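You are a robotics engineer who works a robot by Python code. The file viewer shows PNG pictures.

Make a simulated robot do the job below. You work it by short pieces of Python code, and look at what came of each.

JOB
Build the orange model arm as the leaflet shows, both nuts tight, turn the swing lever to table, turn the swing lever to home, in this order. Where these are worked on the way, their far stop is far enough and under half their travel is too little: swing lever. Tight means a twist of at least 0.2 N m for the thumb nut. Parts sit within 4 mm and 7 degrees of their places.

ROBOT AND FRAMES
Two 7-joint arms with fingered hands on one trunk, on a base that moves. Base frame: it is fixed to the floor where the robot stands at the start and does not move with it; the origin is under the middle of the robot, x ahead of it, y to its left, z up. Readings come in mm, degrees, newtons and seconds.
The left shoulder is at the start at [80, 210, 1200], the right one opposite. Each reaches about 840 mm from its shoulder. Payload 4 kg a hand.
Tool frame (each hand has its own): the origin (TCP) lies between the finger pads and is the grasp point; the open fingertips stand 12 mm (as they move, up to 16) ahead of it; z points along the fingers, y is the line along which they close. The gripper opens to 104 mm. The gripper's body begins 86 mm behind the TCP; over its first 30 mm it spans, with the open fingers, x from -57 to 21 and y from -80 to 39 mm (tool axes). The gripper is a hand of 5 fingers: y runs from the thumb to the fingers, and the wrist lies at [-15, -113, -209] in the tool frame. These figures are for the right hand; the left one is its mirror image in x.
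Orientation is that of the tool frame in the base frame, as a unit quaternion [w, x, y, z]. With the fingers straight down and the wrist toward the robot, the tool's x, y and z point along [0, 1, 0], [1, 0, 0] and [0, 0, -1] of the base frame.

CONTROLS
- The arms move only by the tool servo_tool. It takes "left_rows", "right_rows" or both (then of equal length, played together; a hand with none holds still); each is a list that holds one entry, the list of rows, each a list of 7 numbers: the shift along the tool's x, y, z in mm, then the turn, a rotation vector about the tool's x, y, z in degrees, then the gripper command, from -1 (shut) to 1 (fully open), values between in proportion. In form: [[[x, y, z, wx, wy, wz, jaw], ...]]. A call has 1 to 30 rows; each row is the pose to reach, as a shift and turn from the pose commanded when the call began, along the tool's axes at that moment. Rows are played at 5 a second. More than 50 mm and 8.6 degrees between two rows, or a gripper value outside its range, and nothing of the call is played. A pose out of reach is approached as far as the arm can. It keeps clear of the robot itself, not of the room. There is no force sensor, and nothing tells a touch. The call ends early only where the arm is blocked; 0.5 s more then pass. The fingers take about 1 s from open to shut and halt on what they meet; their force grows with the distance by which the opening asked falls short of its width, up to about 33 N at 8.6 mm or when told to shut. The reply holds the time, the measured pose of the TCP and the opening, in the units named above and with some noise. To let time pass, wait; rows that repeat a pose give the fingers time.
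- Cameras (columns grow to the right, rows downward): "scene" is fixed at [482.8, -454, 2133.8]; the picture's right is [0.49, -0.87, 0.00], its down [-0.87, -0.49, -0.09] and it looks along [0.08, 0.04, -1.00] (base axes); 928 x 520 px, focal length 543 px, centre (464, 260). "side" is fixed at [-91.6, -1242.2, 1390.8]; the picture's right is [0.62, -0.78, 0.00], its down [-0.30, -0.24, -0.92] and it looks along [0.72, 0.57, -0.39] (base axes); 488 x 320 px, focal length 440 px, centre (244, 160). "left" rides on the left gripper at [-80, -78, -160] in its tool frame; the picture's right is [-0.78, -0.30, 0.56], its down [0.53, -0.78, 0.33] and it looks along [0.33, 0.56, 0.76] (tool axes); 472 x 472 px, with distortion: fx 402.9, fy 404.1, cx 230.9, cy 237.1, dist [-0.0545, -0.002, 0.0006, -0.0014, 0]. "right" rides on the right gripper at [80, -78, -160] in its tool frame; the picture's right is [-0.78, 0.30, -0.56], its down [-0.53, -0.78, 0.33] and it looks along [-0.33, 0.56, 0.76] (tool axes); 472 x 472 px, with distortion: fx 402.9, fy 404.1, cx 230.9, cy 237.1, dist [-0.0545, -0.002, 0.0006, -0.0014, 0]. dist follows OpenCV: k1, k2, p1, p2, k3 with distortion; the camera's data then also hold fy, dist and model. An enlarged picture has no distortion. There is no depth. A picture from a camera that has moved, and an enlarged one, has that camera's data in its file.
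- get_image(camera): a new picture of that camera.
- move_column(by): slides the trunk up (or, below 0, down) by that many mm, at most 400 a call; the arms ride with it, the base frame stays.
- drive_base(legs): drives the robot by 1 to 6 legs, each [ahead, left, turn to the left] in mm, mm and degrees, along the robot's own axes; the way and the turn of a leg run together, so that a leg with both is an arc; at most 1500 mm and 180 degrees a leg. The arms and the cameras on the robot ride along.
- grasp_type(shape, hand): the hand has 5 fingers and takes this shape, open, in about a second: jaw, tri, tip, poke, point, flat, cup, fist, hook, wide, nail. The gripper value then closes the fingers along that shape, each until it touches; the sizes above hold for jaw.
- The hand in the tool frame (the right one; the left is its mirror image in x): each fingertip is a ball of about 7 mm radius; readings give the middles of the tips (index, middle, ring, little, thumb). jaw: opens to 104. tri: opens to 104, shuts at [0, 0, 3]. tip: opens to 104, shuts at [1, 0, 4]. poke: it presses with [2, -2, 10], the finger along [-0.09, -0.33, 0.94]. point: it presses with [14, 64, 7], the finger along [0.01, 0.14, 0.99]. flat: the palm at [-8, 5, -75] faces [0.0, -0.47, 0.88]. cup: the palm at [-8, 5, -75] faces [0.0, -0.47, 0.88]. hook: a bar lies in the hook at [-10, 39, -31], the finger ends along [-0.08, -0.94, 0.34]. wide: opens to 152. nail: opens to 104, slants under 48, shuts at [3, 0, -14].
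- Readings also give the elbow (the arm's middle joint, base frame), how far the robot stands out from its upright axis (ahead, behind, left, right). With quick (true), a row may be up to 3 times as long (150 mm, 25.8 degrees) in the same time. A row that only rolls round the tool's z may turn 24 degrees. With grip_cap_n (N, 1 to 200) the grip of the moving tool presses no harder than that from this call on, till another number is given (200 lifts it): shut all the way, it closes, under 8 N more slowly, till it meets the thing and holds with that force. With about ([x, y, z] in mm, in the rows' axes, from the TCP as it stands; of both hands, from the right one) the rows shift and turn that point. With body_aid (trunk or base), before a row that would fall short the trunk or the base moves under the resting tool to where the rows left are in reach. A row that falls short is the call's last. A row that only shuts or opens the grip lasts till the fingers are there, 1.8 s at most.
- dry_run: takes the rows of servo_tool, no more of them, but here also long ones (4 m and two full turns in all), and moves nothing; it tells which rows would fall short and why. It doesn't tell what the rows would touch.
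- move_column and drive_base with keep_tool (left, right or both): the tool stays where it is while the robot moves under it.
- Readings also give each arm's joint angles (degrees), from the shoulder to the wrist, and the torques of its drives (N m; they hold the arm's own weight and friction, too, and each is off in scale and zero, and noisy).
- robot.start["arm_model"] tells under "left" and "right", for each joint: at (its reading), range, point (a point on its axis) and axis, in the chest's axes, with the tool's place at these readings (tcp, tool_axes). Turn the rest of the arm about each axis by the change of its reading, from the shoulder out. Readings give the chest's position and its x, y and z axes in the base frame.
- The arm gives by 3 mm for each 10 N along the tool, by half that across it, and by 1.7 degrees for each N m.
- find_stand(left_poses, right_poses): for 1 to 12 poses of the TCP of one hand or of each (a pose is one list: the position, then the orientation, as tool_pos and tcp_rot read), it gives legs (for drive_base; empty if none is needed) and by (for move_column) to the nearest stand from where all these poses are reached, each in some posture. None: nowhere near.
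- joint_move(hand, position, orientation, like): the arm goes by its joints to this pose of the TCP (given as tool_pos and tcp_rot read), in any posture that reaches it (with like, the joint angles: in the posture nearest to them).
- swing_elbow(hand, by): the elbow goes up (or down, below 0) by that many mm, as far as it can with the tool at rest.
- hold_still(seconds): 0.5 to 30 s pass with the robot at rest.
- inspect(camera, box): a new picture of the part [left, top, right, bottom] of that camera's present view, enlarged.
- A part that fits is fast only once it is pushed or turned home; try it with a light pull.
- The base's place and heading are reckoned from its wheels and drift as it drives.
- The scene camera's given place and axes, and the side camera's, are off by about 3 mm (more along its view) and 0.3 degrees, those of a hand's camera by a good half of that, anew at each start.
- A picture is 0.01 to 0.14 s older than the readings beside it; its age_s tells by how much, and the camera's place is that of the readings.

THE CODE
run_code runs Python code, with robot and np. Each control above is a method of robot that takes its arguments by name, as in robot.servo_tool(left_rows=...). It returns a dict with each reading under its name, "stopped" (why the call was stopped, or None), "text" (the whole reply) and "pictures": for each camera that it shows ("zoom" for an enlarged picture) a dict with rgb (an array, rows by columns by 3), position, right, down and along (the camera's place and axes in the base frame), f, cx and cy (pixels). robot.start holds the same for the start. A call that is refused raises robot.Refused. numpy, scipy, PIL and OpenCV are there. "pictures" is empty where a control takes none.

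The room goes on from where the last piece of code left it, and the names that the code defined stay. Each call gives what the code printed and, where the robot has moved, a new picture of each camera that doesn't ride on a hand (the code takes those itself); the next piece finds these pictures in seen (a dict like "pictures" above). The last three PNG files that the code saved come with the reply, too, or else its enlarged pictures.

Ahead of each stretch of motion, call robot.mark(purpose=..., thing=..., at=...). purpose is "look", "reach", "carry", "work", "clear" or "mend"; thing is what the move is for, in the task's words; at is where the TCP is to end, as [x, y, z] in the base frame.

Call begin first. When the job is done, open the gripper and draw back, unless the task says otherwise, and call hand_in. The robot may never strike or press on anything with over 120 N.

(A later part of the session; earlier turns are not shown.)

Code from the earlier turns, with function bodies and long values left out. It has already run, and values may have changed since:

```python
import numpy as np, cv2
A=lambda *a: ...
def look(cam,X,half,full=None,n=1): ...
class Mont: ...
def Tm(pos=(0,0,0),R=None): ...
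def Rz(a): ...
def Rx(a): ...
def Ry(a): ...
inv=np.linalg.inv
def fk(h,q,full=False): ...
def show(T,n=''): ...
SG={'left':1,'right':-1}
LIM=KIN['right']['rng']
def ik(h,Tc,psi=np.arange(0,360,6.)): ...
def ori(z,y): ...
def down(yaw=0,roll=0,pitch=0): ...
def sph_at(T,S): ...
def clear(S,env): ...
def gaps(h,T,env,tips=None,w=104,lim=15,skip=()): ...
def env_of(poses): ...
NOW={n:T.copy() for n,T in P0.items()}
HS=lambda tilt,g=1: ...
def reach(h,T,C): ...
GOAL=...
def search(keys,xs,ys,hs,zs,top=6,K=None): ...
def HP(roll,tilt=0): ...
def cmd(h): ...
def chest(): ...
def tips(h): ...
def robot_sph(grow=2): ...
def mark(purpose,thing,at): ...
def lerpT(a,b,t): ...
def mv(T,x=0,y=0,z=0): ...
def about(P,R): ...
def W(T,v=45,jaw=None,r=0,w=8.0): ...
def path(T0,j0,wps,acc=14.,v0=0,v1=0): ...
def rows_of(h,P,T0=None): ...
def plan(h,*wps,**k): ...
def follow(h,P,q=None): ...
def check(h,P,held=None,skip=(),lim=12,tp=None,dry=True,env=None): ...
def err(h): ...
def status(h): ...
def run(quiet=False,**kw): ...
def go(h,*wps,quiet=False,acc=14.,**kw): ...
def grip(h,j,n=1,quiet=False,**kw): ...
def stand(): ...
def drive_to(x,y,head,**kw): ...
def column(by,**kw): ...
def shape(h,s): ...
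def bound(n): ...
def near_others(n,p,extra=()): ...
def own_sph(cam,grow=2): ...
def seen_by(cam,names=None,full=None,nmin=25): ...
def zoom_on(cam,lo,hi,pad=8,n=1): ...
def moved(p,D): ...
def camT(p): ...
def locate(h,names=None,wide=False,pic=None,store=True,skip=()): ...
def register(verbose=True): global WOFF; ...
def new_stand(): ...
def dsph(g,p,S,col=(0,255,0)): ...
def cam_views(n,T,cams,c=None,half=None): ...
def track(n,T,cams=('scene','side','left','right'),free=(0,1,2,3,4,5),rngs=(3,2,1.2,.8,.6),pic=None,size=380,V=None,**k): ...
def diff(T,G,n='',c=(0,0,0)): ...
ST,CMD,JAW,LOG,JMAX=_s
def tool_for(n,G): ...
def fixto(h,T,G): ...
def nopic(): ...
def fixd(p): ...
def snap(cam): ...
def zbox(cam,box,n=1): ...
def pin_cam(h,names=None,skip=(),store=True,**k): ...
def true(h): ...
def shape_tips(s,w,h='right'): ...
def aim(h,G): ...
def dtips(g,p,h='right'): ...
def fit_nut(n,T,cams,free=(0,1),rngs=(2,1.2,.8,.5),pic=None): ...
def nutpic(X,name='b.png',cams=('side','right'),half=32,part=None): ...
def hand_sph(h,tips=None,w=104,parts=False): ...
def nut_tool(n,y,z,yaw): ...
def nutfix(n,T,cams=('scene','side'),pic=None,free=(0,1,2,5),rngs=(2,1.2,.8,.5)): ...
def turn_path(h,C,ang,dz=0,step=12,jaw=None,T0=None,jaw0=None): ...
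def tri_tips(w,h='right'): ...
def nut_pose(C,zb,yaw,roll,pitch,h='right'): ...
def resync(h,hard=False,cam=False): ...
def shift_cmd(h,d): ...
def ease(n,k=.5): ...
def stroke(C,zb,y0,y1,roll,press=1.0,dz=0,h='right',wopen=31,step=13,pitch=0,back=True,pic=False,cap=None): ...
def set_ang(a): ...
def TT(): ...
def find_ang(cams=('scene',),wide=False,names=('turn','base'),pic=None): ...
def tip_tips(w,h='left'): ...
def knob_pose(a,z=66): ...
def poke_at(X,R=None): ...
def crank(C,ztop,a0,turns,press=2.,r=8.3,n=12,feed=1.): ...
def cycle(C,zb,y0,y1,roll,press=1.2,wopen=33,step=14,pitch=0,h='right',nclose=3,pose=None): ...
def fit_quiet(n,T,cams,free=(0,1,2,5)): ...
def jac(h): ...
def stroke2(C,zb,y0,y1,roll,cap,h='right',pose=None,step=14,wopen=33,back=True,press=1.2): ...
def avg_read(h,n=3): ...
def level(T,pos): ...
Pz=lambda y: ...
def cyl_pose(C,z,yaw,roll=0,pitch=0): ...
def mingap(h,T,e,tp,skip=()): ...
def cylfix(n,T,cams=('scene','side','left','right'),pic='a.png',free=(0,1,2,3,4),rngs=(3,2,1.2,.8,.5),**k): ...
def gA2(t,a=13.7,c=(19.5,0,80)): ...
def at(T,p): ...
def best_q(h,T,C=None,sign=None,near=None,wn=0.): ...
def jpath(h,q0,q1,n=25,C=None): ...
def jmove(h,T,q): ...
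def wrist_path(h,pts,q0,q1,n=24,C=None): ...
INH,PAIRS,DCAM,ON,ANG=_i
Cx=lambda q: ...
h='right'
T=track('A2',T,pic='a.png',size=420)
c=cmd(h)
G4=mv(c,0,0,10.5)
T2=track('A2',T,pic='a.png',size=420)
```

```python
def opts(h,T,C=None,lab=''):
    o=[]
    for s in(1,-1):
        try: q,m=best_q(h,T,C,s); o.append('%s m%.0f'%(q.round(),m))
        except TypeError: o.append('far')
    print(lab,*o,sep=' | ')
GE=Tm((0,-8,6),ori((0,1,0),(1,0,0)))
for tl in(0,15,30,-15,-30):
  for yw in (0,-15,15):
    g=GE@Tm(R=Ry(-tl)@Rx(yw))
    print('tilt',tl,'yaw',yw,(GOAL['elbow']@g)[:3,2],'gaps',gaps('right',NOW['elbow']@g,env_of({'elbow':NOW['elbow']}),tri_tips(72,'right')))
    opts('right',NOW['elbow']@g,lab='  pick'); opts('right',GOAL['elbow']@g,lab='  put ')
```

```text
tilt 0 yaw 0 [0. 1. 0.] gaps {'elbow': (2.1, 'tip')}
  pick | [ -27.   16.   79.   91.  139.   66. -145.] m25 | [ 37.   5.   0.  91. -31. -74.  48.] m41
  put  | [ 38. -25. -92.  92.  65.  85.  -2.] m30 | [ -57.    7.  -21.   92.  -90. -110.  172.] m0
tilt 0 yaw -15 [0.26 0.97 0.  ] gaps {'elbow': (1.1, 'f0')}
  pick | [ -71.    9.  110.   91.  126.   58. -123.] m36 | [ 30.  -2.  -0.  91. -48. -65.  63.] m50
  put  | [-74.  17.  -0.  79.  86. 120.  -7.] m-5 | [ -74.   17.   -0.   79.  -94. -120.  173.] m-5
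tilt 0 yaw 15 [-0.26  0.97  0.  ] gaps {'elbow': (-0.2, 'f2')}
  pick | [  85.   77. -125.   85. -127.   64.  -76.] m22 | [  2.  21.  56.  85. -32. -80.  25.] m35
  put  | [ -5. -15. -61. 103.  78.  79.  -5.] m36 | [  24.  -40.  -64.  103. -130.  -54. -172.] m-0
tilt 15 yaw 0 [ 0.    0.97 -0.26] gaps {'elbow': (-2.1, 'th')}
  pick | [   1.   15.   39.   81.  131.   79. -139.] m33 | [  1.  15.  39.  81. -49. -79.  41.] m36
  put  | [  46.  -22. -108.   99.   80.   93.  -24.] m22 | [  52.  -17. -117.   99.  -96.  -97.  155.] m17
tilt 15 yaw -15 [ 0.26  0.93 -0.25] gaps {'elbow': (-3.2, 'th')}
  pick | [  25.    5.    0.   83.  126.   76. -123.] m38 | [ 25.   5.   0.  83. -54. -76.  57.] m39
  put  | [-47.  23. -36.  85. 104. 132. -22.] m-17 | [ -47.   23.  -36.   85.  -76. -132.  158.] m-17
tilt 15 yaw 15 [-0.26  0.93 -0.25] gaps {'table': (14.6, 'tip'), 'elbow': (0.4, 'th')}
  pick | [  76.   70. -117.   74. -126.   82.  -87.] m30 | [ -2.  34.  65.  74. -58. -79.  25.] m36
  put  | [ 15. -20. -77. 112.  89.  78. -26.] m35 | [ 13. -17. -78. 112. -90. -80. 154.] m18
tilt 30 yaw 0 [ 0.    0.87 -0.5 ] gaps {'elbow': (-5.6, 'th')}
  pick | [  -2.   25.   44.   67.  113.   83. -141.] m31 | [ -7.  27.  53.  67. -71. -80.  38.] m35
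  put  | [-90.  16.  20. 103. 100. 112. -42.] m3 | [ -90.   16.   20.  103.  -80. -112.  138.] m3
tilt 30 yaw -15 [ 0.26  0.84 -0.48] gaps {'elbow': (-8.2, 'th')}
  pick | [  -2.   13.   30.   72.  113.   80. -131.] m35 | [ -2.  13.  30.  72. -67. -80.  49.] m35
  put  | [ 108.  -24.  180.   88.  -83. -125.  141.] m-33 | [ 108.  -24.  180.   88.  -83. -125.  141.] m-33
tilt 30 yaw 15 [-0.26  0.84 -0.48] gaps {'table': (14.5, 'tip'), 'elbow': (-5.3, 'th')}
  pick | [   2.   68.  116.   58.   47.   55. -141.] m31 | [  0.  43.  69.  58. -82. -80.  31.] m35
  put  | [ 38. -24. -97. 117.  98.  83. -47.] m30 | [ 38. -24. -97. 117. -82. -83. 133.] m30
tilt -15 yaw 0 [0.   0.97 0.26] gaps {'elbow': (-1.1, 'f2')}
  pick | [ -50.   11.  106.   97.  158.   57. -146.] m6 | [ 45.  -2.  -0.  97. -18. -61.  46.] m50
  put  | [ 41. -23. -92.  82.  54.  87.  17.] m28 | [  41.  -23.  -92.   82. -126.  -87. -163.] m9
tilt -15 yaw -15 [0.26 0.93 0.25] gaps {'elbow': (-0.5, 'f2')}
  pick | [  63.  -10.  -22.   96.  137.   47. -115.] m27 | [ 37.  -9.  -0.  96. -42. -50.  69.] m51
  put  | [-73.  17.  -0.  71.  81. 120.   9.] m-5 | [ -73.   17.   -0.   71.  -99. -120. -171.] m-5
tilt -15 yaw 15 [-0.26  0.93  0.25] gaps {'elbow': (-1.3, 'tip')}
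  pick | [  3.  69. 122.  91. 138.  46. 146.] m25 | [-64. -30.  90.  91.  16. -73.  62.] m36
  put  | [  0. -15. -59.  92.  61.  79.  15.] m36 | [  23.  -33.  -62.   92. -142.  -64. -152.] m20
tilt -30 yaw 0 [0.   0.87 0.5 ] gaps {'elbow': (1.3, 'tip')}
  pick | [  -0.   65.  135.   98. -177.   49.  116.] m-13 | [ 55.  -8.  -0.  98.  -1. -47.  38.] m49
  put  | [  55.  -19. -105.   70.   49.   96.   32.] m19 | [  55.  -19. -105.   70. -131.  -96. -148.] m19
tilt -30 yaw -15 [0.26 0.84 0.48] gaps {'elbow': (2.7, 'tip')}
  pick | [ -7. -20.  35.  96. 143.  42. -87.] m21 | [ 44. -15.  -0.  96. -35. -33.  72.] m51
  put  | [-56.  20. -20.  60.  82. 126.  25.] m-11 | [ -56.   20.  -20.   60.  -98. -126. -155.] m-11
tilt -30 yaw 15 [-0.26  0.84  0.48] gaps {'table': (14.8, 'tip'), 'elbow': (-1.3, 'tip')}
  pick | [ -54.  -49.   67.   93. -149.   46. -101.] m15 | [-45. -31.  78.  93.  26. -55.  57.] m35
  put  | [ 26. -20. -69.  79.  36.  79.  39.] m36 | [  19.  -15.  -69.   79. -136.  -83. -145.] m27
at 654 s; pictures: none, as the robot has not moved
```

```python
GOAL['blue1']=NOW['base']@Tm((0,-25.3-16.6,59.8),Rx(90))
GOAL['elbow']=GOAL['A2']@Tm((40.1,0,171.94))
GOAL['blue2']=GOAL['elbow']@Tm((0,-25.2-16.6,0),Rx(90))
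print(GOAL['blue1'])
def pin_g(tau,d=7): # tool in pin frame: tips' centre d under the head's top
    return Tm((0,0,-d),down(0)@Ry(tau))@Tm((0,0,-3.4))
envA=env_of({**NOW,'A2':GOAL['A2']}); envB=env_of({**{k:v for k,v in NOW.items() if k!='elbow'},'A2':GOAL['A2'],'elbow':GOAL['elbow']})
q0=A(ST['left_joint angles'])
def mg(h,T,env,tp,skip=()):
    g=gaps(h,T,env,tp,lim=99,skip=skip); k=min(g,key=lambda k:g[k][0]); return (k,)+g[k]
for tau in(-50,-35,-20,0,20,35,50):
    g=pin_g(tau); print('tau',tau)
    for yaw in range(-180,180,30):
        T_=NOW['blue2']@Tm(R=Rz(yaw))@g
        try: q,m=best_q('left',T_,None,-1,q0,.02)
        except TypeError: continue
        if m>20: print('   pick yaw',yaw,q.round(),round(m),mg('left',T_,envA,tip_tips(34,'left'),('blue2',)))
    for n,env in(('blue1',envA),('blue2',envB)):
      for ro in range(-180,180,30):
        T_=GOAL[n]@Tm(R=Rz(ro))@g; gp=mg('left',T_,env,tip_tips(28,'left'),(n,))
        if gp[1]<-1: continue
        for s in(-1,1):
            try: q,m=best_q('left',T_,None,s,q0,.02)
            except TypeError: continue
            if m>17: print('   put',n,ro,'z',T_[:3,2],'y',T_[:3,1],q.round(),round(m),gp)
```

```text
rn', 1.1, 'th')
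   put blue1 -90 z [ 0.01  1.   -0.  ] y [ 1.   -0.01  0.  ] [ -58.  -32.   -3.   90.   45.   42. -128.] 34 ('turn', 1.1, 'th')
   put blue2 -180 z [ 0.01  1.   -0.  ] y [ 0. -0. -1.] [  35.  -25. -100.  116.  -71.  -85. -132.] 30 ('elbow', 2.5, 'tip')
   put blue2 -180 z [ 0.01  1.   -0.  ] y [ 0. -0. -1.] [ 34. -27. -98. 116. 108.  82.  48.] 31 ('elbow', 2.5, 'tip')
   put blue2 -150 z [ 0.01  1.   -0.  ] y [ 0.5  -0.   -0.87] [  38.   12. -120.  127.  -43.  -93.  -88.] 20 ('elbow', 2.5, 'tip')
   put blue2 -150 z [ 0.01  1.   -0.  ] y [ 0.5  -0.   -0.87] [  38.   12. -120.  127.  137.   93.   92.] 20 ('elbow', 2.5, 'tip')
   put blue2 -120 z [ 0.01  1.   -0.  ] y [ 0.87 -0.01 -0.5 ] [  7. -45. -49. 129. 145.  22.  68.] 18 ('elbow', 2.5, 'tip')
   put blue2 -90 z [ 0.01  1.   -0.  ] y [ 1.   -0.01  0.  ] [-37. -34. -19. 123. -99. -22.  -2.] 24 ('elbow', 2.5, 'tip')
   put blue2 -90 z [ 0.01  1.   -0.  ] y [ 1.   -0.01  0.  ] [ -10.  -42.  -31.  123.   23.    6. -133.] 24 ('elbow', 2.5, 'tip')
   put blue2 -60 z [ 0.01  1.   -0.  ] y [ 0.87 -0.01  0.5 ] [ -62.  -29.   -5.  111. -126.  -47.   55.] 36 ('elbow', 2.5, 'tip')
   put blue2 -60 z [ 0.01  1.   -0.  ] y [ 0.87 -0.01  0.5 ] [ -43.  -31.  -16.  111.   40.   39. -116.] 35 ('elbow', 2.5, 'tip')
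   put blue2 -30 z [ 0.01  1.   -0.  ] y [ 0.5  -0.    0.87] [ -75.  -21.    0.   98. -129.  -72.   82.] 32 ('elbow', 2.5, 'tip')
   put blue2 -30 z [ 0.01  1.   -0.  ] y [ 0.5  -0.    0.87] [-20. -27. -31.  98.  22.  59. -78.] 39 ('elbow', 2.5, 'tip')
   put blue2 0 z [ 0.01  1.   -0.  ] y [0. 0. 1.] [ -35.  -12.  -33.   86. -136.  -86.  111.] 28 ('elbow', 2.5, 'tip')
   put blue2 0 z [ 0.01  1.   -0.  ] y [0. 0. 1.] [ -2. -21. -51.  86.  29.  79. -59.] 36 ('elbow', 2.5, 'tip')
   put blue2 30 z [ 0.01  1.   -0.  ] y [-0.5   0.    0.87] [  27.  -19.  -82.   78. -141.  -94.  140.] 21 ('elbow', 2.5, 'tip')
   put blue2 30 z [ 0.01  1.   -0.  ] y [-0.5   0.    0.87] [ 32. -30. -73.  78.  25.  88. -31.] 27 ('elbow', 2.5, 'tip')
tau 20
   pick yaw -120 [  68.   63.  -95.   56.  111.  -81. -138.] 34 ('blue1', 6.0, 'th')
   pick yaw -90 [  77.   73. -118.   74.  130.  -46. -118.] 29 ('blue1', 4.2, 'th')
   pick yaw -60 [ 66.  13. -35.  89.  43. -80. -92.] 35 ('blue1', 15.6, 'tip')
   pick yaw -30 [ 72.   3. -45.  99.  21. -65. -60.] 35 ('blue1', 27.8, 'tip')
   pick yaw 0 [ 71.   3. -58.  99. -10. -62. -12.] 36 ('rack', 34.4, 'tip')
   pick yaw 30 [ 30.  10. -29.  91. -30. -79.  28.] 36 ('blue1', 28.1, 'tip')
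   pick yaw 60 [  41.   75. -120.   77.   52.  -89.  110.] 26 ('blue1', 15.9, 'f0')
   pick yaw 90 [  32.   78. -123.   59.   77.  -92.  123.] 23 ('blue1', 2.6, 'f0')
   pick yaw 120 [ -11.   73.  115.   42. -134.  -85.   97.] 30 ('blue1', 5.0, 'f0')
   put blue1 90 z [ 0.01  0.94 -0.34] y [-1.    0.01  0.  ] [ 43. -23. -93.  71.  84.  96.   7.] 19 ('base', 2.5, 'tip')
   put blue1 120 z [ 0.18  0.94 -0.3 ] y [-0.87  0.01 -0.5 ] [ 24. -27. -72.  89.  96.  79.  19.] 36 ('base', 2.5, 'tip')
   put blue2 -180 z [ 0.35  0.94 -0.  ] y [ 0. -0. -1.] [  42.   15. -122.  130.  -36.  -97. -124.] 17 ('elbow', 2.5, 'tip')
   put blue2 -180 z [ 0.35  0.94 -0.  ] y [ 0. -0. -1.] [  48.   13. -127.  130.  142.   96.   54.] 17 ('elbow', 2.5, 'tip')
   put blue2 -120 z [0.18 0.94 0.3 ] y [ 0.87 -0.01 -0.5 ] [-11. -42. -26. 123. 112.  -4. 105.] 24 ('elbow', 2.5, 'tip')
   put blue2 -120 z [0.18 0.94 0.3 ] y [ 0.87 -0.01 -0.5 ] [ -14.  -41.  -25.  123.  -33.    2. -108.] 24 ('elbow', 2.5, 'tip')
   put blue2 -90 z [0.01 0.94 0.34] y [ 1.   -0.01  0.  ] [ -68.  -30.    0.  109. -127.  -44.   23.] 36 ('elbow', 2.5, 'tip')
   put blue2 -90 z [0.01 0.94 0.34] y [ 1.   -0.01  0.  ] [ -35.  -32.  -16.  109.   23.   33. -135.] 34 ('elbow', 2.5, 'tip')
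   put blue2 -60 z [-0.17  0.94  0.3 ] y [ 0.87 -0.01  0.5 ] [ -72.  -20.    0.   94. -135.  -68.   52.] 29 ('elbow', 2.5, 'tip')
   put blue2 -60 z [-0.17  0.94  0.3 ] y [ 0.87 -0.01  0.5 ] [ -5. -30. -35.  94.   4.  57. -99.] 36 ('elbow', 2.5, 'tip')
   put blue2 -30 z [-0.29  0.94  0.17] y [ 0.5  -0.    0.87] [ -47.   -8.  -24.   81. -138.  -88.   75.] 26 ('elbow', 2.5, 'tip')
   put blue2 -30 z [-0.29  0.94  0.17] y [ 0.5  -0.    0.87] [ 14. -24. -58.  81.  14.  77. -86.] 38 ('elbow', 2.5, 'tip')
   put blue2 0 z [-0.34  0.94 -0.  ] y [0. 0. 1.] [  37.  -17.  -94.   74. -145.  -96.  104.] 19 ('elbow', 2.5, 'tip')
   put blue2 0 z [-0.34  0.94 -0.  ] y [0. 0. 1.] [ 38. -26. -82.  74.  24.  92. -69.] 23 ('elbow', 2.5, 'tip')
   put blue2 150 z [ 0.3   0.94 -0.17] y [-0.5   0.   -0.87] [ 37. -28. -99. 119. 109.  88.   8.] 27 ('elbow', 2.5, 'tip')
tau 35
   pick yaw -120 [  76.   48.  -77.   60.   97.  -86. -150.] 22 ('blue1', 1.9, 'th')
   pick yaw -90 [  76.   18.  -42.   81.   61.  -87. -130.] 28 ('blue1', 3.6, 'th')
   pick yaw -60 [  38.    1.    0.   96.   41.  -70. -109.] 45 ('blue1', 15.9, 'tip')
   pick yaw -30 [ 72.  -9. -44. 102.   9. -49. -70.] 35 ('blue1', 27.9, 'tip')
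   pick yaw 0 [  73.   46. -112.   97.   -7.  -76.   43.] 34 ('rack', 34.4, 'tip')
   pick yaw 30 [-18.  14.  20.  82. -51. -80.  23.] 35 ('blue1', 28.1, 'tip')
   pick yaw 60 [  28.   75. -125.   61.   65.  -94.   99.] 21 ('blue1', 16.6, 'tip')
   put blue1 90 z [ 0.01  0.82 -0.57] y [-1.    0.01  0.  ] [ 45. -24. -95.  80.  95.  97. -12.] 18 ('base', 2.4, 'tip')
   put blue1 150 z [ 0.5   0.82 -0.29] y [-0.5   0.   -0.87] [ -78.  -22.    9.  112.  -36.  -75. -147.] 25 ('turn', -0.6, 'f1')
   put blue1 150 z [ 0.5   0.82 -0.29] y [-0.5   0.   -0.87] [  3. -34. -39. 112. 133.  50.   2.] 31 ('turn', -0.6, 'f1')
   put blue2 -120 z [0.29 0.82 0.5 ] y [ 0.87 -0.01 -0.5 ] [-17. -39. -14. 115. 133. -23.  82.] 27 ('elbow', 2.4, 'tip')
   put blue2 -120 z [0.29 0.82 0.5 ] y [ 0.87 -0.01 -0.5 ] [ -42.  -36.   -4.  115.    3.   17. -140.] 30 ('elbow', 2.4, 'tip')
   put blue2 -90 z [0.01 0.82 0.57] y [ 1.   -0.01  0.  ] [ 19. -40. -30.  97. 135. -59.  91.] 26 ('elbow', 2.4, 'tip')
   put blue2 -90 z [0.01 0.82 0.57] y [ 1.   -0.01  0.  ] [ -12.  -31.  -22.   97.  -14.   49. -111.] 35 ('elbow', 2.4, 'tip')
   put blue2 -60 z [-0.28  0.82  0.5 ] y [ 0.87 -0.01  0.5 ] [ -86.  -12.   13.   80. -142.  -82.   49.] 21 ('elbow', 2.4, 'tip')
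   put blue2 -60 z [-0.28  0.82  0.5 ] y [ 0.87 -0.01  0.5 ] [ 23. -30. -47.  80. -14.  74. -95.] 36 ('elbow', 2.4, 'tip')
   put blue2 -30 z [-0.49  0.82  0.29] y [ 0.5  -0.    0.87] [ 41. -24. -79.  67.  10.  92. -92.] 23 ('elbow', 2.4, 'tip')
   put blue2 150 z [ 0.5   0.82 -0.29] y [-0.5   0.   -0.87] [ -10.   99. -118.  129.   52.  -95.  -77.] 18 ('elbow', 2.4, 'tip')
   put blue2 150 z [ 0.5   0.82 -0.29] y [-0.5   0.   -0.87] [  41.  -20. -101.  129.  128.   95.   -8.] 18 ('elbow', 2.4, 'tip')
tau 50
   pick yaw -90 [ -70.  -32.   86.   82.   91.  -60. -144.] 28 ('blue1', 4.7, 'th')
   pick yaw -60 [  66.  -10.  -23.   98.   49.  -57. -132.] 40 ('blue1', 16.0, 'tip')
   pick yaw -30 [ 51. -15. -29. 101.  -5. -29. -66.] 46 ('yel1', 25.3, 'f0')
   pick yaw 0 [  72.   27. -105.   90.  -32.  -80.   28.] 35 ('rack', 34.4, 'tip')
   pick yaw 30 [-35.  22.  41.  70. -73. -79.  23.] 36 ('yel1', 25.7, 'th')
   put blue1 150 z [ 0.67  0.64 -0.38] y [-0.5   0.   -0.87] [ 17. -37. -36. 118. -18. -53. 140.] 29 ('base', 2.4, 'tip')
   put blue2 -150 z [0.67 0.64 0.38] y [ 0.5  -0.   -0.87] [ 20. -41. -20. 127.  64. -57. 114.] 20 ('elbow', 2.4, 'tip')
   put blue2 -150 z [0.67 0.64 0.38] y [ 0.5  -0.   -0.87] [  20.  -41.  -20.  127. -116.   57.  -66.] 20 ('elbow', 2.4, 'tip')
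   put blue2 -120 z [0.39 0.64 0.66] y [ 0.87 -0.01 -0.5 ] [-16. -33.  -6. 107. 129. -43.  82.] 33 ('elbow', 2.4, 'tip')
   put blue2 -120 z [0.39 0.64 0.66] y [ 0.87 -0.01 -0.5 ] [ -25.  -33.   -2.  107.  -44.   39. -103.] 33 ('elbow', 2.4, 'tip')
   put blue2 -60 z [-0.38  0.65  0.66] y [ 0.87 -0.01  0.5 ] [  46.    8. -120.   66. -145.  -96.   45.] 19 ('elbow', 2.4, 'tip')
   put blue2 -60 z [-0.38  0.65  0.66] y [ 0.87 -0.01  0.5 ] [  27.  -14.  -65.   66.   -0.   89. -114.] 26 ('elbow', 2.4, 'tip')
at 654 s; pictures: none, as the robot has not moved
```

```python
for tau in(-50,-35,-20,0):
    g=pin_g(tau); print('tau',tau)
    for yaw in range(-180,180,30):
        T_=NOW['blue2']@Tm(R=Rz(yaw))@g; gp=mg('left',T_,envA,tip_tips(34,'left'),('blue2',))
        if gp[1]<8: continue
        try: q,m=best_q('left',T_,None,-1,q0,.02)
        except TypeError: continue
        if m>25: print('   pick',yaw,q.round().astype(int),round(m),gp[1])
    for n,env in(('blue1',envA),('blue2',envB)):
      for ro in range(-180,180,30):
        T_=GOAL[n]@Tm(R=Rz(ro))@g; gp=mg('left',T_,env,tip_tips(28,'left'),(n,))
        if gp[1]<0 or T_[2,2]>.1: continue
        for s in(-1,1):
            try: q,m=best_q('left',T_,None,s,q0,.02)
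            except TypeError: continue
            if m>20: print('   put',n,ro,'z',T_[:3,2],q.round().astype(int),round(m),gp)
```

```text
tau -50
   put blue1 -150 z [-0.66  0.65 -0.38] [ -14   73 -122   93   51  -91    7] 24 ('base', 2.4, 'tip')
   put blue1 -150 z [-0.66  0.65 -0.38] [  61  -18 -111   93  129   91  109] 24 ('base', 2.4, 'tip')
   put blue1 -120 z [-0.38  0.65 -0.66] [ 33 -30 -63 114 -30 -64 -84] 33 ('base', 2.4, 'tip')
   put blue1 -90 z [ 0.    0.64 -0.77] [  23  -35  -30  119   25  -51 -111] 28 ('base', 2.4, 'tip')
   put blue2 -120 z [-0.38  0.65 -0.66] [   2   98 -101  122   58  -86   17] 25 ('elbow', 1.4, 'f3')
   put blue2 -30 z [ 0.67  0.64 -0.38] [  22  -35  -16  119   98  -63 -122] 28 ('elbow', 1.0, 'f3')
   put blue2 -30 z [ 0.67  0.64 -0.38] [-55 -38  21 119 -27  25  22] 28 ('elbow', 1.0, 'f3')
   put blue2 0 z [ 0.77  0.64 -0.  ] [  26  -32  -22   97  131  -74 -136] 33 ('elbow', 1.0, 'f3')
   put blue2 0 z [ 0.77  0.64 -0.  ] [  4 -29 -14  97 -37  67  35] 37 ('elbow', 1.0, 'f3')
tau -35
   pick -30 [  73   62 -102   51  128  -64  -52] 34 8.3
   pick 120 [-50  17  57  82 -62 -85 132] 30 15.7
   put blue1 -150 z [-0.49  0.82 -0.29] [ 27 -18 -80  99 -55 -77 -75] 38 ('base', 2.4, 'tip')
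   put blue1 -150 z [-0.49  0.82 -0.29] [ 29 -20 -79  99 123  75 103] 40 ('base', 2.4, 'tip')
   put blue1 -120 z [-0.28  0.82 -0.5 ] [  9 -32 -45 114 -34 -46 -81] 33 ('base', 2.4, 'tip')
   put blue1 -90 z [ 0.01  0.82 -0.57] [-25 -35  -8 114   8 -18 -81] 31 ('base', 2.4, 'tip')
   put blue1 -90 z [ 0.01  0.82 -0.57] [  11  -41  -22  114 -137   29   45] 25 ('base', 2.4, 'tip')
   put blue1 -60 z [ 0.29  0.82 -0.5 ] [ -74  -41   15  101 -138  -27  107] 25 ('base', 2.4, 'tip')
   put blue1 -60 z [ 0.29  0.82 -0.5 ] [-26 -37   2 101 -44  28  -5] 29 ('base', 2.4, 'tip')
   put blue2 -30 z [ 0.5   0.82 -0.29] [  19  -44  -20  117  112  -52 -151] 21 ('elbow', 2.4, 'tip')
   put blue2 -30 z [ 0.5   0.82 -0.29] [-44 -37   4 117   1  28 -24] 29 ('elbow', 2.4, 'tip')
   put blue2 0 z [ 0.58  0.82 -0.  ] [-20 -29 -13  97  -2  59  -5] 37 ('elbow', 2.4, 'tip')
tau -20
   pick -60 [  63   68 -107   48  129  -70  -76] 35 8.9
   pick -30 [ 72  33 -52  69  66 -80 -45] 35 16.4
   pick 0 [ 68  13 -33  87  41 -74 -24] 39 10.6
   pick 60 [ 61  -3 -43 101 -19 -61  56] 46 8.8
   put blue1 -120 z [-0.17  0.94 -0.3 ] [-20 -31 -26 110 -51 -32 -59] 35 ('base', 2.5, 'tip')
   put blue1 -120 z [-0.17  0.94 -0.3 ] [-25 -30 -23 110 129  34 123] 35 ('base', 2.5, 'tip')
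   put blue1 -90 z [ 0.01  0.94 -0.34] [-56 -36   0 106 -97 -22  26] 30 ('base', 2.5, 'tip')
   put blue1 -90 z [ 0.01  0.94 -0.34] [ -35  -36   -7  106   61   10 -141] 30 ('base', 2.5, 'tip')
   put blue2 -150 z [-0.29  0.94 -0.17] [  57  -21 -123  117  -60  -93 -100] 22 ('elbow', 2.5, 'tip')
   put blue2 -150 z [-0.29  0.94 -0.17] [  57  -21 -123  117  120   93   80] 22 ('elbow', 2.5, 'tip')
   put blue2 -60 z [ 0.18  0.94 -0.3 ] [-16 -41 -20 126 141  -8 151] 21 ('elbow', 2.5, 'tip')
   put blue2 -60 z [ 0.18  0.94 -0.3 ] [-28 -38 -15 126  32   7 -96] 21 ('elbow', 2.5, 'tip')
   put blue2 -30 z [ 0.3   0.94 -0.17] [ -74  -33    6  111 -129  -51   99] 33 ('elbow', 2.5, 'tip')
   put blue2 -30 z [ 0.3   0.94 -0.17] [-61 -33   0 111  41  46 -75] 33 ('elbow', 2.5, 'tip')
   put blue2 0 z [ 0.35  0.94 -0.  ] [ -79  -22    7   94 -134  -77  125] 28 ('elbow', 2.5, 'tip')
   put blue2 0 z [ 0.35  0.94 -0.  ] [-16 -28 -27  94  13  64 -31] 38 ('elbow', 2.5, 'tip')
tau 0
   pick -120 [  50   74 -115   43  130  -84 -130] 31 10.2
   pick -60 [  75   72 -114   73  120  -45  -75] 32 12.5
   pick -30 [ 71  18 -44  87  41 -77 -50] 36 27.7
   pick 0 [ 66   8 -40  96  17 -68 -20] 41 25.9
   pick 30 [ 66   6 -52  99  -9 -69  24] 41 19.4
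   pick 60 [  61   65 -114   93   28  -84  116] 31 12.3
   put blue1 -120 z [ 0.01  1.   -0.  ] [-65 -32  -2 101 -89 -37 -13] 34 ('base', 2.5, 'tip')
   put blue1 -120 z [ 0.01  1.   -0.  ] [  -9  -39  -21  101   16    9 -144] 27 ('base', 2.5, 'tip')
   put blue1 -90 z [ 0.01  1.   -0.  ] [ -70  -32    1   90 -125  -47   46] 34 ('turn', 1.1, 'th')
   put blue1 -90 z [ 0.01  1.   -0.  ] [ -58  -32   -3   90   45   42 -128] 34 ('turn', 1.1, 'th')
   put blue2 -180 z [ 0.01  1.   -0.  ] [  35  -25 -100  116  -71  -85 -132] 30 ('elbow', 2.5, 'tip')
   put blue2 -180 z [ 0.01  1.   -0.  ] [ 34 -27 -98 116 108  82  48] 31 ('elbow', 2.5, 'tip')
   put blue2 -150 z [ 0.01  1.   -0.  ] [  38   12 -120  127  -43  -93  -88] 20 ('elbow', 2.5, 'tip')
   put blue2 -150 z [ 0.01  1.   -0.  ] [  38   12 -120  127  137   93   92] 20 ('elbow', 2.5, 'tip')
   put blue2 -90 z [ 0.01  1.   -0.  ] [-37 -34 -19 123 -99 -22  -2] 24 ('elbow', 2.5, 'tip')
   put blue2 -90 z [ 0.01  1.   -0.  ] [ -10  -42  -31  123   23    6 -133] 24 ('elbow', 2.5, 'tip')
   put blue2 -60 z [ 0.01  1.   -0.  ] [ -62  -29   -5  111 -126  -47   55] 36 ('elbow', 2.5, 'tip')
   put blue2 -60 z [ 0.01  1.   -0.  ] [ -43  -31  -16  111   40   39 -116] 35 ('elbow', 2.5, 'tip')
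   put blue2 -30 z [ 0.01  1.   -0.  ] [ -75  -21    0   98 -129  -72   82] 32 ('elbow', 2.5, 'tip')
   put blue2 -30 z [ 0.01  1.   -0.  ] [-20 -27 -31  98  22  59 -78] 39 ('elbow', 2.5, 'tip')
   put blue2 0 z [ 0.01  1.   -0.  ] [ -35  -12  -33   86 -136  -86  111] 28 ('elbow', 2.5, 'tip')
   put blue2 0 z [ 0.01  1.   -0.  ] [ -2 -21 -51  86  29  79 -59] 36 ('elbow', 2.5, 'tip')
   put blue2 30 z [ 0.01  1.   -0.  ] [  27  -19  -82   78 -141  -94  140] 21 ('elbow', 2.5, 'tip')
   put blue2 30 z [ 0.01  1.   -0.  ] [ 32 -30 -73  78  25  88 -31] 27 ('elbow', 2.5, 'tip')
at 654 s; pictures: none, as the robot has not moved
```

```python
def j6range(h,T,s=-1,mmin=15):
    Q,m,E=ik(h,inv(chest())@T,np.arange(0,360,3.)); ok=(E[:,2]<60)&(E[:,1]*SG[h]>140)&(Q[:,5]*s>0)&(m>mmin)
    return (Q[ok,5].min().round(),Q[ok,5].max().round(),ok.sum()) if ok.any() else None
for tau in(0,-10,-20,-28):
    g=pin_g(tau); print('tau',tau,'pick gaps',[(yaw,mg('left',NOW['blue1']@Tm(R=Rz(yaw))@g,envA,tip_tips(34,'left'),('blue1',))[1],mg('left',NOW['blue2']@Tm(R=Rz(yaw))@g,envA,tip_tips(34,'left'),('blue1','blue2'))[1]) for yaw in(-45,-30,-15,0,15)])
    for ro in(-110,-120,-130,-140,-150):
        T_=GOAL['blue1']@Tm(R=Rz(ro))@g; S,tag=hand_sph('left',tip_tips(28,'left'),parts=True); o=clear(sph_at(T_,S[tag!='tip']),envA)
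        q,m=best_q('left',T_,None,-1)
        print('  ',ro,q.round().astype(int),round(m),j6range('left',T_),{k:(round(float(v.min()),1),str(tag[tag!='tip'][v.argmin()])) for k,v in o.items() if v.min()<14 and k!='blue1'})
```

```text
tau 0 pick gaps [(-45, 16.9, 27.5), (-30, 25.5, 30.9), (-15, 34.1, 34.5), (0, 34.3, 34.4), (15, 33.6, 34.4)]
   -110 [ -68  -33    0   98 -103  -38    9] 33 (np.float64(-50.0), np.float64(-19.0), np.int64(23)) {'turn': (12.7, 'th'), 'base': (6.9, 'th'), 'nut2': (8.6, 'f0')}
   -120 [-70 -32   0 101 -87 -40 -13] 34 (np.float64(-51.0), np.float64(-10.0), np.int64(26)) {'base': (8.3, 'f0'), 'nut2': (5.3, 'f0')}
   -130 [-71 -30   0 103 -75 -44 -33] 36 (np.float64(-53.0), np.float64(-3.0), np.int64(28)) {'turn': (13.0, 'f0'), 'base': (8.3, 'f0'), 'nut2': (1.1, 'f0')}
   -140 [-34 -31 -19 104 -72 -33 -59] 35 (np.float64(-57.0), np.float64(-2.0), np.int64(27)) {'turn': (7.3, 'f0'), 'base': (7.5, 'f0'), 'nut2': (-3.8, 'f0')}
   -150 [-22 -30 -28 104 -68 -37 -77] 36 (np.float64(-64.0), np.float64(-9.0), np.int64(27)) {'turn': (1.3, 'f0'), 'base': (4.5, 'f0'), 'nut2': (-8.6, 'f0')}
tau -10 pick gaps [(-45, 19.2, 27.5), (-30, 28.1, 31.4), (-15, 34.4, 34.5), (0, 34.3, 34.4), (15, 34.1, 34.4)]
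   -110 [-67 -32   0 105 -80 -37  -7] 34 (np.float64(-49.0), np.float64(-5.0), np.int64(27)) {'base': (8.4, 'f0'), 'nut2': (13.1, 'f0')}
   -120 [-69 -29   0 106 -68 -44 -27] 37 (np.float64(-52.0), np.float64(-3.0), np.int64(25)) {'base': (8.4, 'f0'), 'nut2': (7.9, 'f0')}
   -130 [-71 -26   0 107 -60 -52 -42] 36 (np.float64(-58.0), np.float64(-7.0), np.int64(27)) {'base': (8.4, 'f0'), 'nut2': (4.4, 'f0')}
   -140 [-14 -31 -34 106 -63 -38 -72] 35 (np.float64(-66.0), np.float64(-15.0), np.int64(26)) {'turn': (12.7, 'f0'), 'base': (8.4, 'f0'), 'nut2': (0.0, 'f0')}
   -150 [ -5 -30 -42 104 -65 -45 -81] 36 (np.float64(-73.0), np.float64(-25.0), np.int64(24)) {'turn': (6.4, 'f0'), 'base': (7.8, 'f0'), 'nut2': (-4.9, 'f0')}
tau -20 pick gaps [(-45, 21.5, 27.5), (-30, 28.3, 31.7), (-15, 34.4, 34.5), (0, 34.3, 34.4), (15, 34.2, 34.4)]
   -110 [-64 -30   0 110 -58 -39 -25] 36 (np.float64(-49.0), np.float64(-11.0), np.int64(26)) {'base': (8.3, 'f0')}
   -120 [-67 -26   0 110 -51 -50 -38] 37 (np.float64(-57.0), np.float64(-15.0), np.int64(26)) {'base': (8.3, 'f0'), 'nut2': (12.2, 'f0')}
   -130 [-69 -21   0 109 -48 -60 -48] 38 (np.float64(-66.0), np.float64(-22.0), np.int64(24)) {'base': (8.3, 'f0'), 'nut2': (7.7, 'f0')}
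   -140 [-71 -16   0 107 -47 -70 -57] 36 (np.float64(-97.0), np.float64(-30.0), np.int64(33)) {'base': (8.3, 'f0'), 'nut2': (4.1, 'f0')}
   -150 [ 11 -30 -56 103 -65 -53 -83] 36 (np.float64(-100.0), np.float64(-40.0), np.int64(32)) {'turn': (11.7, 'f0'), 'base': (8.3, 'f0'), 'nut2': (-0.3, 'f0')}
tau -28 pick gaps [(-45, 22.2, 27.5), (-30, 28.3, 31.7), (-15, 34.4, 34.5), (0, 34.3, 34.4), (15, 34.2, 34.4)]
   -110 [-60 -27   0 114 -42 -43 -37] 33 (np.float64(-53.0), np.float64(-22.0), np.int64(26)) {'base': (8.1, 'f0')}
   -120 [-63 -22   0 113 -40 -56 -45] 34 (np.float64(-62.0), np.float64(-27.0), np.int64(24)) {'base': (8.1, 'f0'), 'nut2': (13.9, 'f0')}
   -130 [-66 -16   0 110 -41 -67 -52] 37 (np.float64(-92.0), np.float64(-36.0), np.int64(33)) {'base': (8.1, 'f0'), 'nut2': (9.5, 'f0')}
   -140 [-69 -11   0 106 -42 -77 -58] 38 (np.float64(-98.0), np.float64(-45.0), np.int64(43)) {'base': (8.1, 'f0'), 'nut2': (6.3, 'f0')}
   -150 [ 23 -29 -66 101 -64 -61 -82] 37 (np.float64(-99.0), np.float64(-55.0), np.int64(30)) {'base': (8.1, 'f0'), 'nut2': (2.5, 'f0')}
at 654 s; pictures: none, as the robot has not moved
```

```python
ON['A2']=GOAL['A2'].copy(); NOW['A2']=GOAL['A2'].copy()
h='right'; c=cmd(h); print(c)
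GE=Tm((0,-11,5.5),ori((0,1,0),(1,0,0)))@Tm((0,0,-3.5))
PE=NOW['elbow']@GE; print(PE)
S,tag=hand_sph(h,tri_tips(52,h),parts=True); o=clear(sph_at(PE,S),env_of({'elbow':NOW['elbow']}))
print({t:round(float(o['elbow'][tag==t].min()),1) for t in np.unique(tag)},o['table'].min())
Ta=mv(c,0,0,-4.5); Tb=mv(Ta@Tm((0,0,-62)),z=8); Td=PE@Tm((0,0,-75)); Tc=at(lerpT(Tb,Td,.45),(230,-125,235))
PR=path(Ta,60,[W(Tb,v=25,r=25),W(Tc,v=48,r=120,jaw=66),W(Td,v=48,jaw=76)])
check(h,PR,tp=lambda j:tri_tips(j,h))
for (q,m),(T_,j) in list(zip(follow(h,PR),PR))[::2]: print(T_[:3,3].round(),q.round(),round(m))
```

```text
[[  0.26   0.96  -0.04  20.21]
 [  0.18  -0.01   0.98  -1.59]
 [  0.95  -0.26  -0.18 175.57]
 [  0.     0.     0.     1.  ]]
[[   0.      1.     -0.    537.22]
 [   0.99   -0.     -0.11 -103.5 ]
 [  -0.11   -0.     -0.99   45.26]
 [   0.      0.      0.      1.  ]]
{np.str_('cam'): 116.8, np.str_('f0'): 0.0, np.str_('f1'): 5.8, np.str_('f2'): 12.1, np.str_('f3'): 24.2, np.str_('palm'): 53.3, np.str_('th'): 3.6, np.str_('tip'): -0.4, np.str_('wrist'): 69.7} 33.32062043963333
right 17 rows; margin 2 end q [  -2.   15.   45.  100.  143.   83. -147.] gaps {'A2/tip': (5.8, 0)}
  dry: right hand would fall short: row 9, 10, 11, 12, 13, 14, 15, 16, 17 (row 9: the arm would meet the robot's body; short by 17.0 mm and 3.0 degrees; another posture of the arm reaches the last pose; with body_aid the robot looks for a place from which the rows are in reach)
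[ 20.  -8. 173.] [  49.  -15. -114.   84.   94.   94.    8.] 21
[ 24. -51. 187.] [  39.  -10. -116.   89.   98.  106.    7.] 9
[ 92. -83. 205.] [ -2. -25. -65. 112.  94.  96. -11.] 19
[ 176. -106.  220.] [ -7. -38. -48. 133. 101.  89. -35.] 14
[ 265. -117.  214.] [ -3. -39. -24. 145. 127.  85. -66.] 2
[ 354. -113.  189.] [   4.  -23.    6.  140.  154.   91. -100.] 7
[ 441. -105.  156.] [   0.   -6.   27.  124.  157.   93. -124.] 7
[513. -98. 129.] [  -9.   10.   49.  107.  147.   86. -143.] 17
[537. -96. 120.] [  -2.   15.   45.  100.  143.   83. -147.] 21
at 654 s; pictures: scene, side
```

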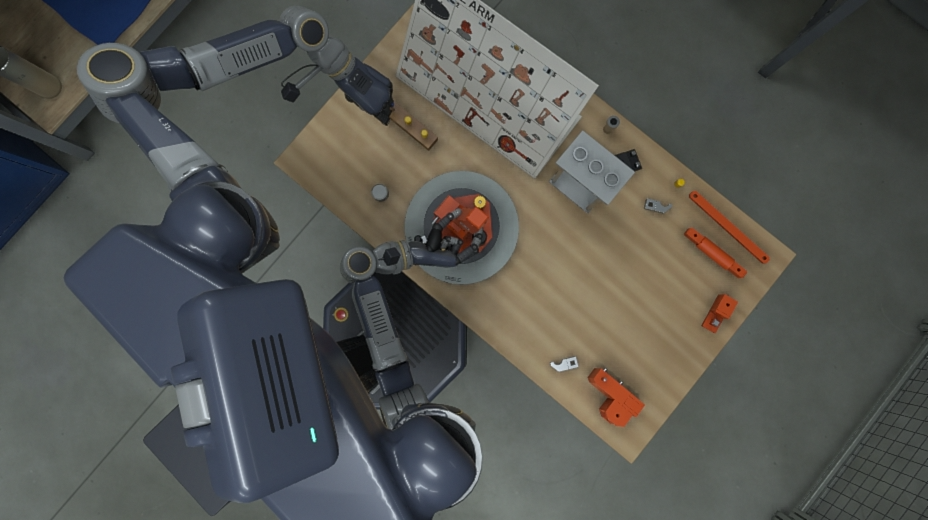

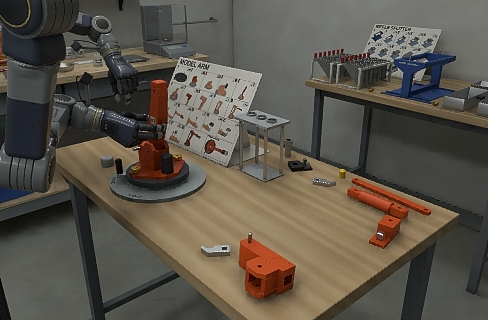

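```python
def dry(h,P,n=30):
    idx=np.unique(np.round(np.linspace(0,len(P)-1,min(n,len(P)))).astype(int)); t=robot.dry_run(**{h+'_rows':[rows_of(h,[P[i] for i in idx])]})['text'].split('\n'); return ' '.join(l for l in t if 'fingertips' not in l)[:330]
Tb=mv(Ta@Tm((0,0,-50)),z=8)
for via,f in(((270,10,200),.45),((300,40,180),.5),((300,40,180),.35),((300,0,170),.6)):
    Tb2=at(lerpT(Tb,Td,.12),(110,-62,185)); Tc=at(lerpT(Tb,Td,f),via)
    PR=path(Ta,60,[W(Tb,v=25,r=20),W(Tb2,v=45,r=50),W(Tc,v=48,r=120,jaw=66),W(Td,v=48,jaw=76)])
    print(via,f); check(h,PR,tp=lambda j:tri_tips(j,h),dry=False,lim=20); print('   ',dry(h,PR))
```

```text
(270, 10, 200) 0.45
right 17 rows; margin -7 end q [  81.   17.  -53.  100.  160.   93. -129.] gaps {'A2/tip': (5.8, 0)}
    every row is in reach
(300, 40, 180) 0.5
right 17 rows; margin -4 end q [  81.   17.  -53.  100.  160.   93. -129.] gaps {'A2/tip': (5.8, 0)}
    every row is in reach
(300, 40, 180) 0.35
right 18 rows; margin -6 end q [  81.   17.  -53.  100.  160.   93. -129.] gaps {'A2/tip': (5.8, 0)}
    every row is in reach
(300, 0, 170) 0.6
right 17 rows; margin -4 end q [  81.   17.  -53.  100.  160.   93. -129.] gaps {'A2/tip': (5.8, 0)}
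    every row is in reach
at 654 s; pictures: scene, side
```

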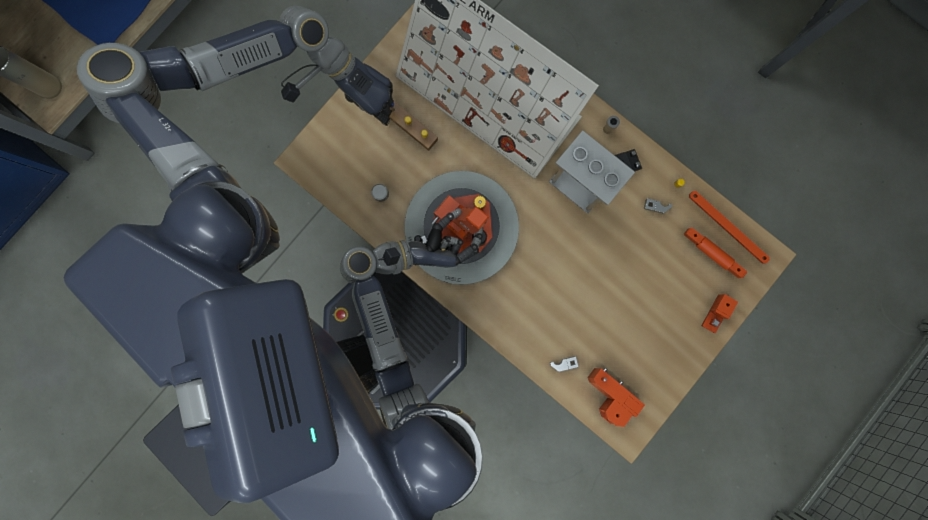

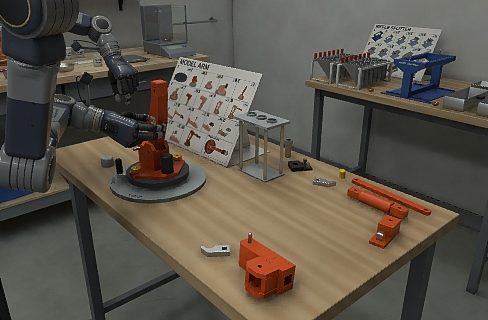

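```python
def jway(h,qs,n=8,C=None):
    """poses along a smooth joint-space curve through qs"""
    from scipy.interpolate import PchipInterpolator as PI
    qs=A(qs); L=np.r_[0,np.cumsum(np.linalg.norm(np.diff(qs,axis=0),axis=1))]; f=PI(L/L[-1],qs); C=chest() if C is None else C
    return [C@fk(h,f(s)) for s in np.linspace(0,1,n+1)[1:-1]]
def psi_q(h,T,q):
    Q,m,E=ik(h,inv(chest())@T,np.arange(0,360,1.)); return Q[((Q-q)**2).sum(1).argmin()]
qb=follow(h,path(Ta,60,[W(Tb),W(Tb2)]))[-1][0]; print(qb.round())
for qd in (A(-2,15,45,100,143,83,-147),A(-27,16,79,91,139,66,-145)):
    qd=psi_q(h,Td,qd); Ts=jway(h,[qb,qd],6)
    PR=path(Ta,60,[W(Tb,v=25,r=20),W(Tb2,v=45,r=40)]+[W(t,v=48,r=60) for t in Ts]+[W(Td,v=48,jaw=76)])
    print(qd.round(),[t[:3,3].round() for t in Ts]); check(h,PR,tp=lambda j:tri_tips(j,h),dry=False,lim=25); print('   ',dry(h,PR))
nopic()
```

```text
[  65.   13. -151.  109.  120.  119.    4.]
[  -2.   15.   45.  100.  143.   83. -147.] [array([172.,  12., 191.]), array([252.,  58., 199.]), array([340.,  71., 202.]), array([425.,  48., 192.]), array([495.,  -9., 165.])]
right 19 rows; margin -48 end q [ 155.  -43.  -89.  100.  124.   62. -169.] gaps {'base/f3': (23.3, 0), 'A2/tip': (5.8, 0), 'A2/wrist': (18.7, 8)}
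    every row is in reach
[ -21.   26.   73.  100.  134.   75. -157.] [array([182.,  27., 206.]), array([274.,  85., 240.]), array([373., 101., 266.]), array([465.,  73., 260.]), array([527.,   5., 209.])]
right 21 rows; margin -48 end q [ 155.  -43.  -89.  100.  124.   62. -169.] gaps {'base/f3': (23.3, 0), 'A2/tip': (5.8, 0), 'A2/wrist': (18.6, 8), 'A2/arm': (20.7, 9)}
    every row is in reach
at 654 s; pictures: scene, side, n.png
```

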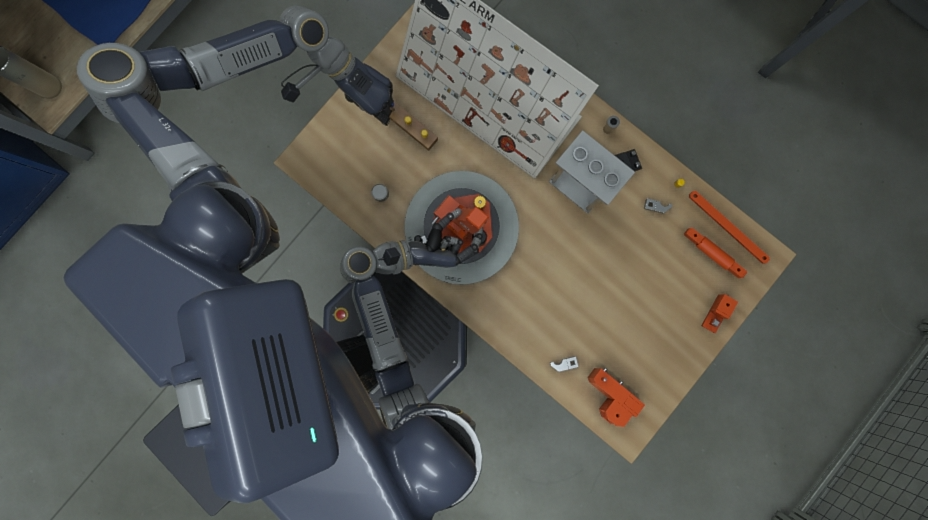

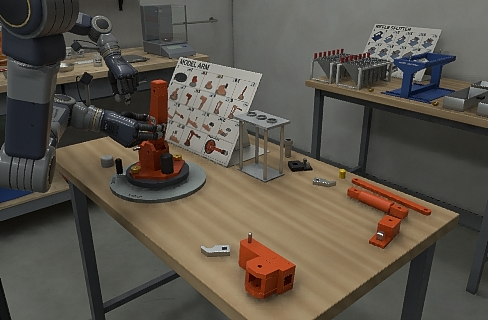

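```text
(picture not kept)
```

```python
src='''
def follow(h,P,q=None,C=None):
    """a good continuous run of joint angles along the poses (dynamic programming over the elbow)"""
    q=A(ST[h+'_joint angles']) if q is None else q; Ci=inv(chest() if C is None else C); Qp=q[None]; cp=np.zeros(1); L=[]
    for T,j in P:
        r=ik(h,Ci@T,np.arange(0,360,3.))
        if r is None: L.append((Qp,np.full(len(Qp),-99.),np.arange(len(Qp)))); continue
        Q,mg,E=r; k=np.argsort(-mg)[:200]; Q,mg,E=Q[k],mg[k],E[k]
        c=((Q[:,None]-Qp[None])**2).sum(2)+cp[None]; b=c.argmin(1); cp=c.min(1)+np.maximum(0,22-mg)**2*1.5+np.maximum(0,130-E[:,1]*SG[h])**2*.3; Qp=Q; L.append((Q,mg,b))
    i=cp.argmin(); out=[]
    for Q,mg,b in L[::-1]: out.append((Q[i],mg[i])); i=b[i]
    return out[::-1]
def dry(h,P,n=30):
    idx=np.unique(np.round(np.linspace(0,len(P)-1,min(n,len(P)))).astype(int)); t=robot.dry_run(**{h+'_rows':[rows_of(h,[P[i] for i in idx])]})['text'].split('\\n'); return ' '.join(l for l in t if 'fingertips' not in l)[:330]
def jway(h,qs,n=8,C=None):
    from scipy.interpolate import PchipInterpolator as PI
    qs=A(qs); L=np.r_[0,np.cumsum(np.linalg.norm(np.diff(qs,axis=0),axis=1))]; f=PI(L/L[-1],qs); C=chest() if C is None else C
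    return [C@fk(h,f(s)) for s in np.linspace(0,1,n+1)[1:-1]]
def psi_q(h,T,q,C=None):
    Q,m,E=ik(h,inv(chest() if C is None else C)@T,np.arange(0,360,1.)); return Q[((Q-q)**2).sum(1).argmin()]
def showq(h,P,step=2):
    for (q,m),(T_,j) in list(zip(follow(h,P),P))[::step]: print('  ',T_[:3,3].round(),q.round().astype(int),round(m))
'''
open('held.py','a').write(src); exec(src)
Tb2=at(lerpT(Tb,Td,.08),(100,-58,188)); qb=psi_q(h,Tb2,A(0,-22,-65,105,90,95,-5)); qd=psi_q(h,Td,A(-2,15,45,100,143,83,-147)); Ts=jway(h,[qb,qd],5)
PR=path(Ta,60,[W(Tb,v=25,r=20),W(Tb2,v=45,r=40)]+[W(t,v=48,r=60) for t in Ts]+[W(Td,v=48,jaw=76)])
check(h,PR,tp=lambda j:tri_tips(j,h),dry=False,lim=25); print('   ',dry(h,PR)); showq(h,PR)
nopic()
```

```text
right 19 rows; margin 14 end q [  36.   11.    0.  100.  150.   89. -140.] gaps {'base/f3': (23.3, 0), 'A2/tip': (5.8, 0)}
    every row is in reach
   [ 20.  -8. 173.] [  45  -19 -105   84   89   90    8] 25
   [ 30. -49. 187.] [ 27 -27 -86  91  81  88   7] 27
   [111. -51. 184.] [  8 -30 -59 106  87  81  -6] 34
   [179. -23. 166.] [  6 -23 -49 108  96  83 -23] 32
   [250.  -3. 152.] [  4 -17 -37 107 104  85 -40] 30
   [329.   4. 144.] [  4 -10 -24 106 112  85 -59] 30
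   [408.  -7. 139.] [ -4  -4   0 105 121  86 -81] 29
   [477. -36. 135.] [  13    3    0  103  131   85 -106] 30
   [523. -77. 125.] [  30    8    0  102  144   87 -130] 20
   [537. -96. 120.] [  36   11    0  100  150   89 -140] 14
at 654 s; pictures: scene, side, n.png
```

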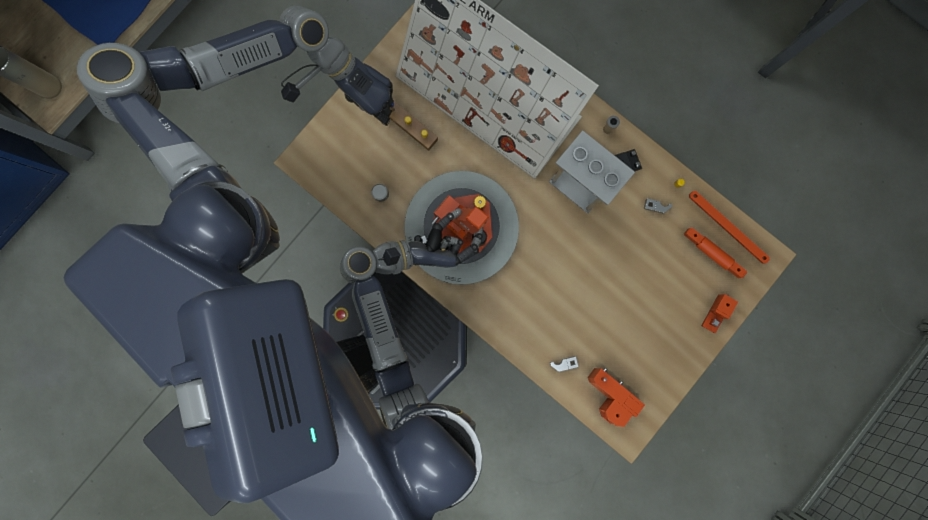

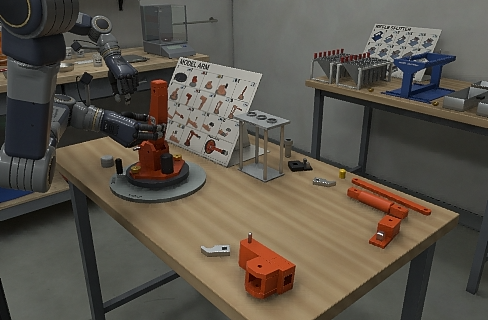

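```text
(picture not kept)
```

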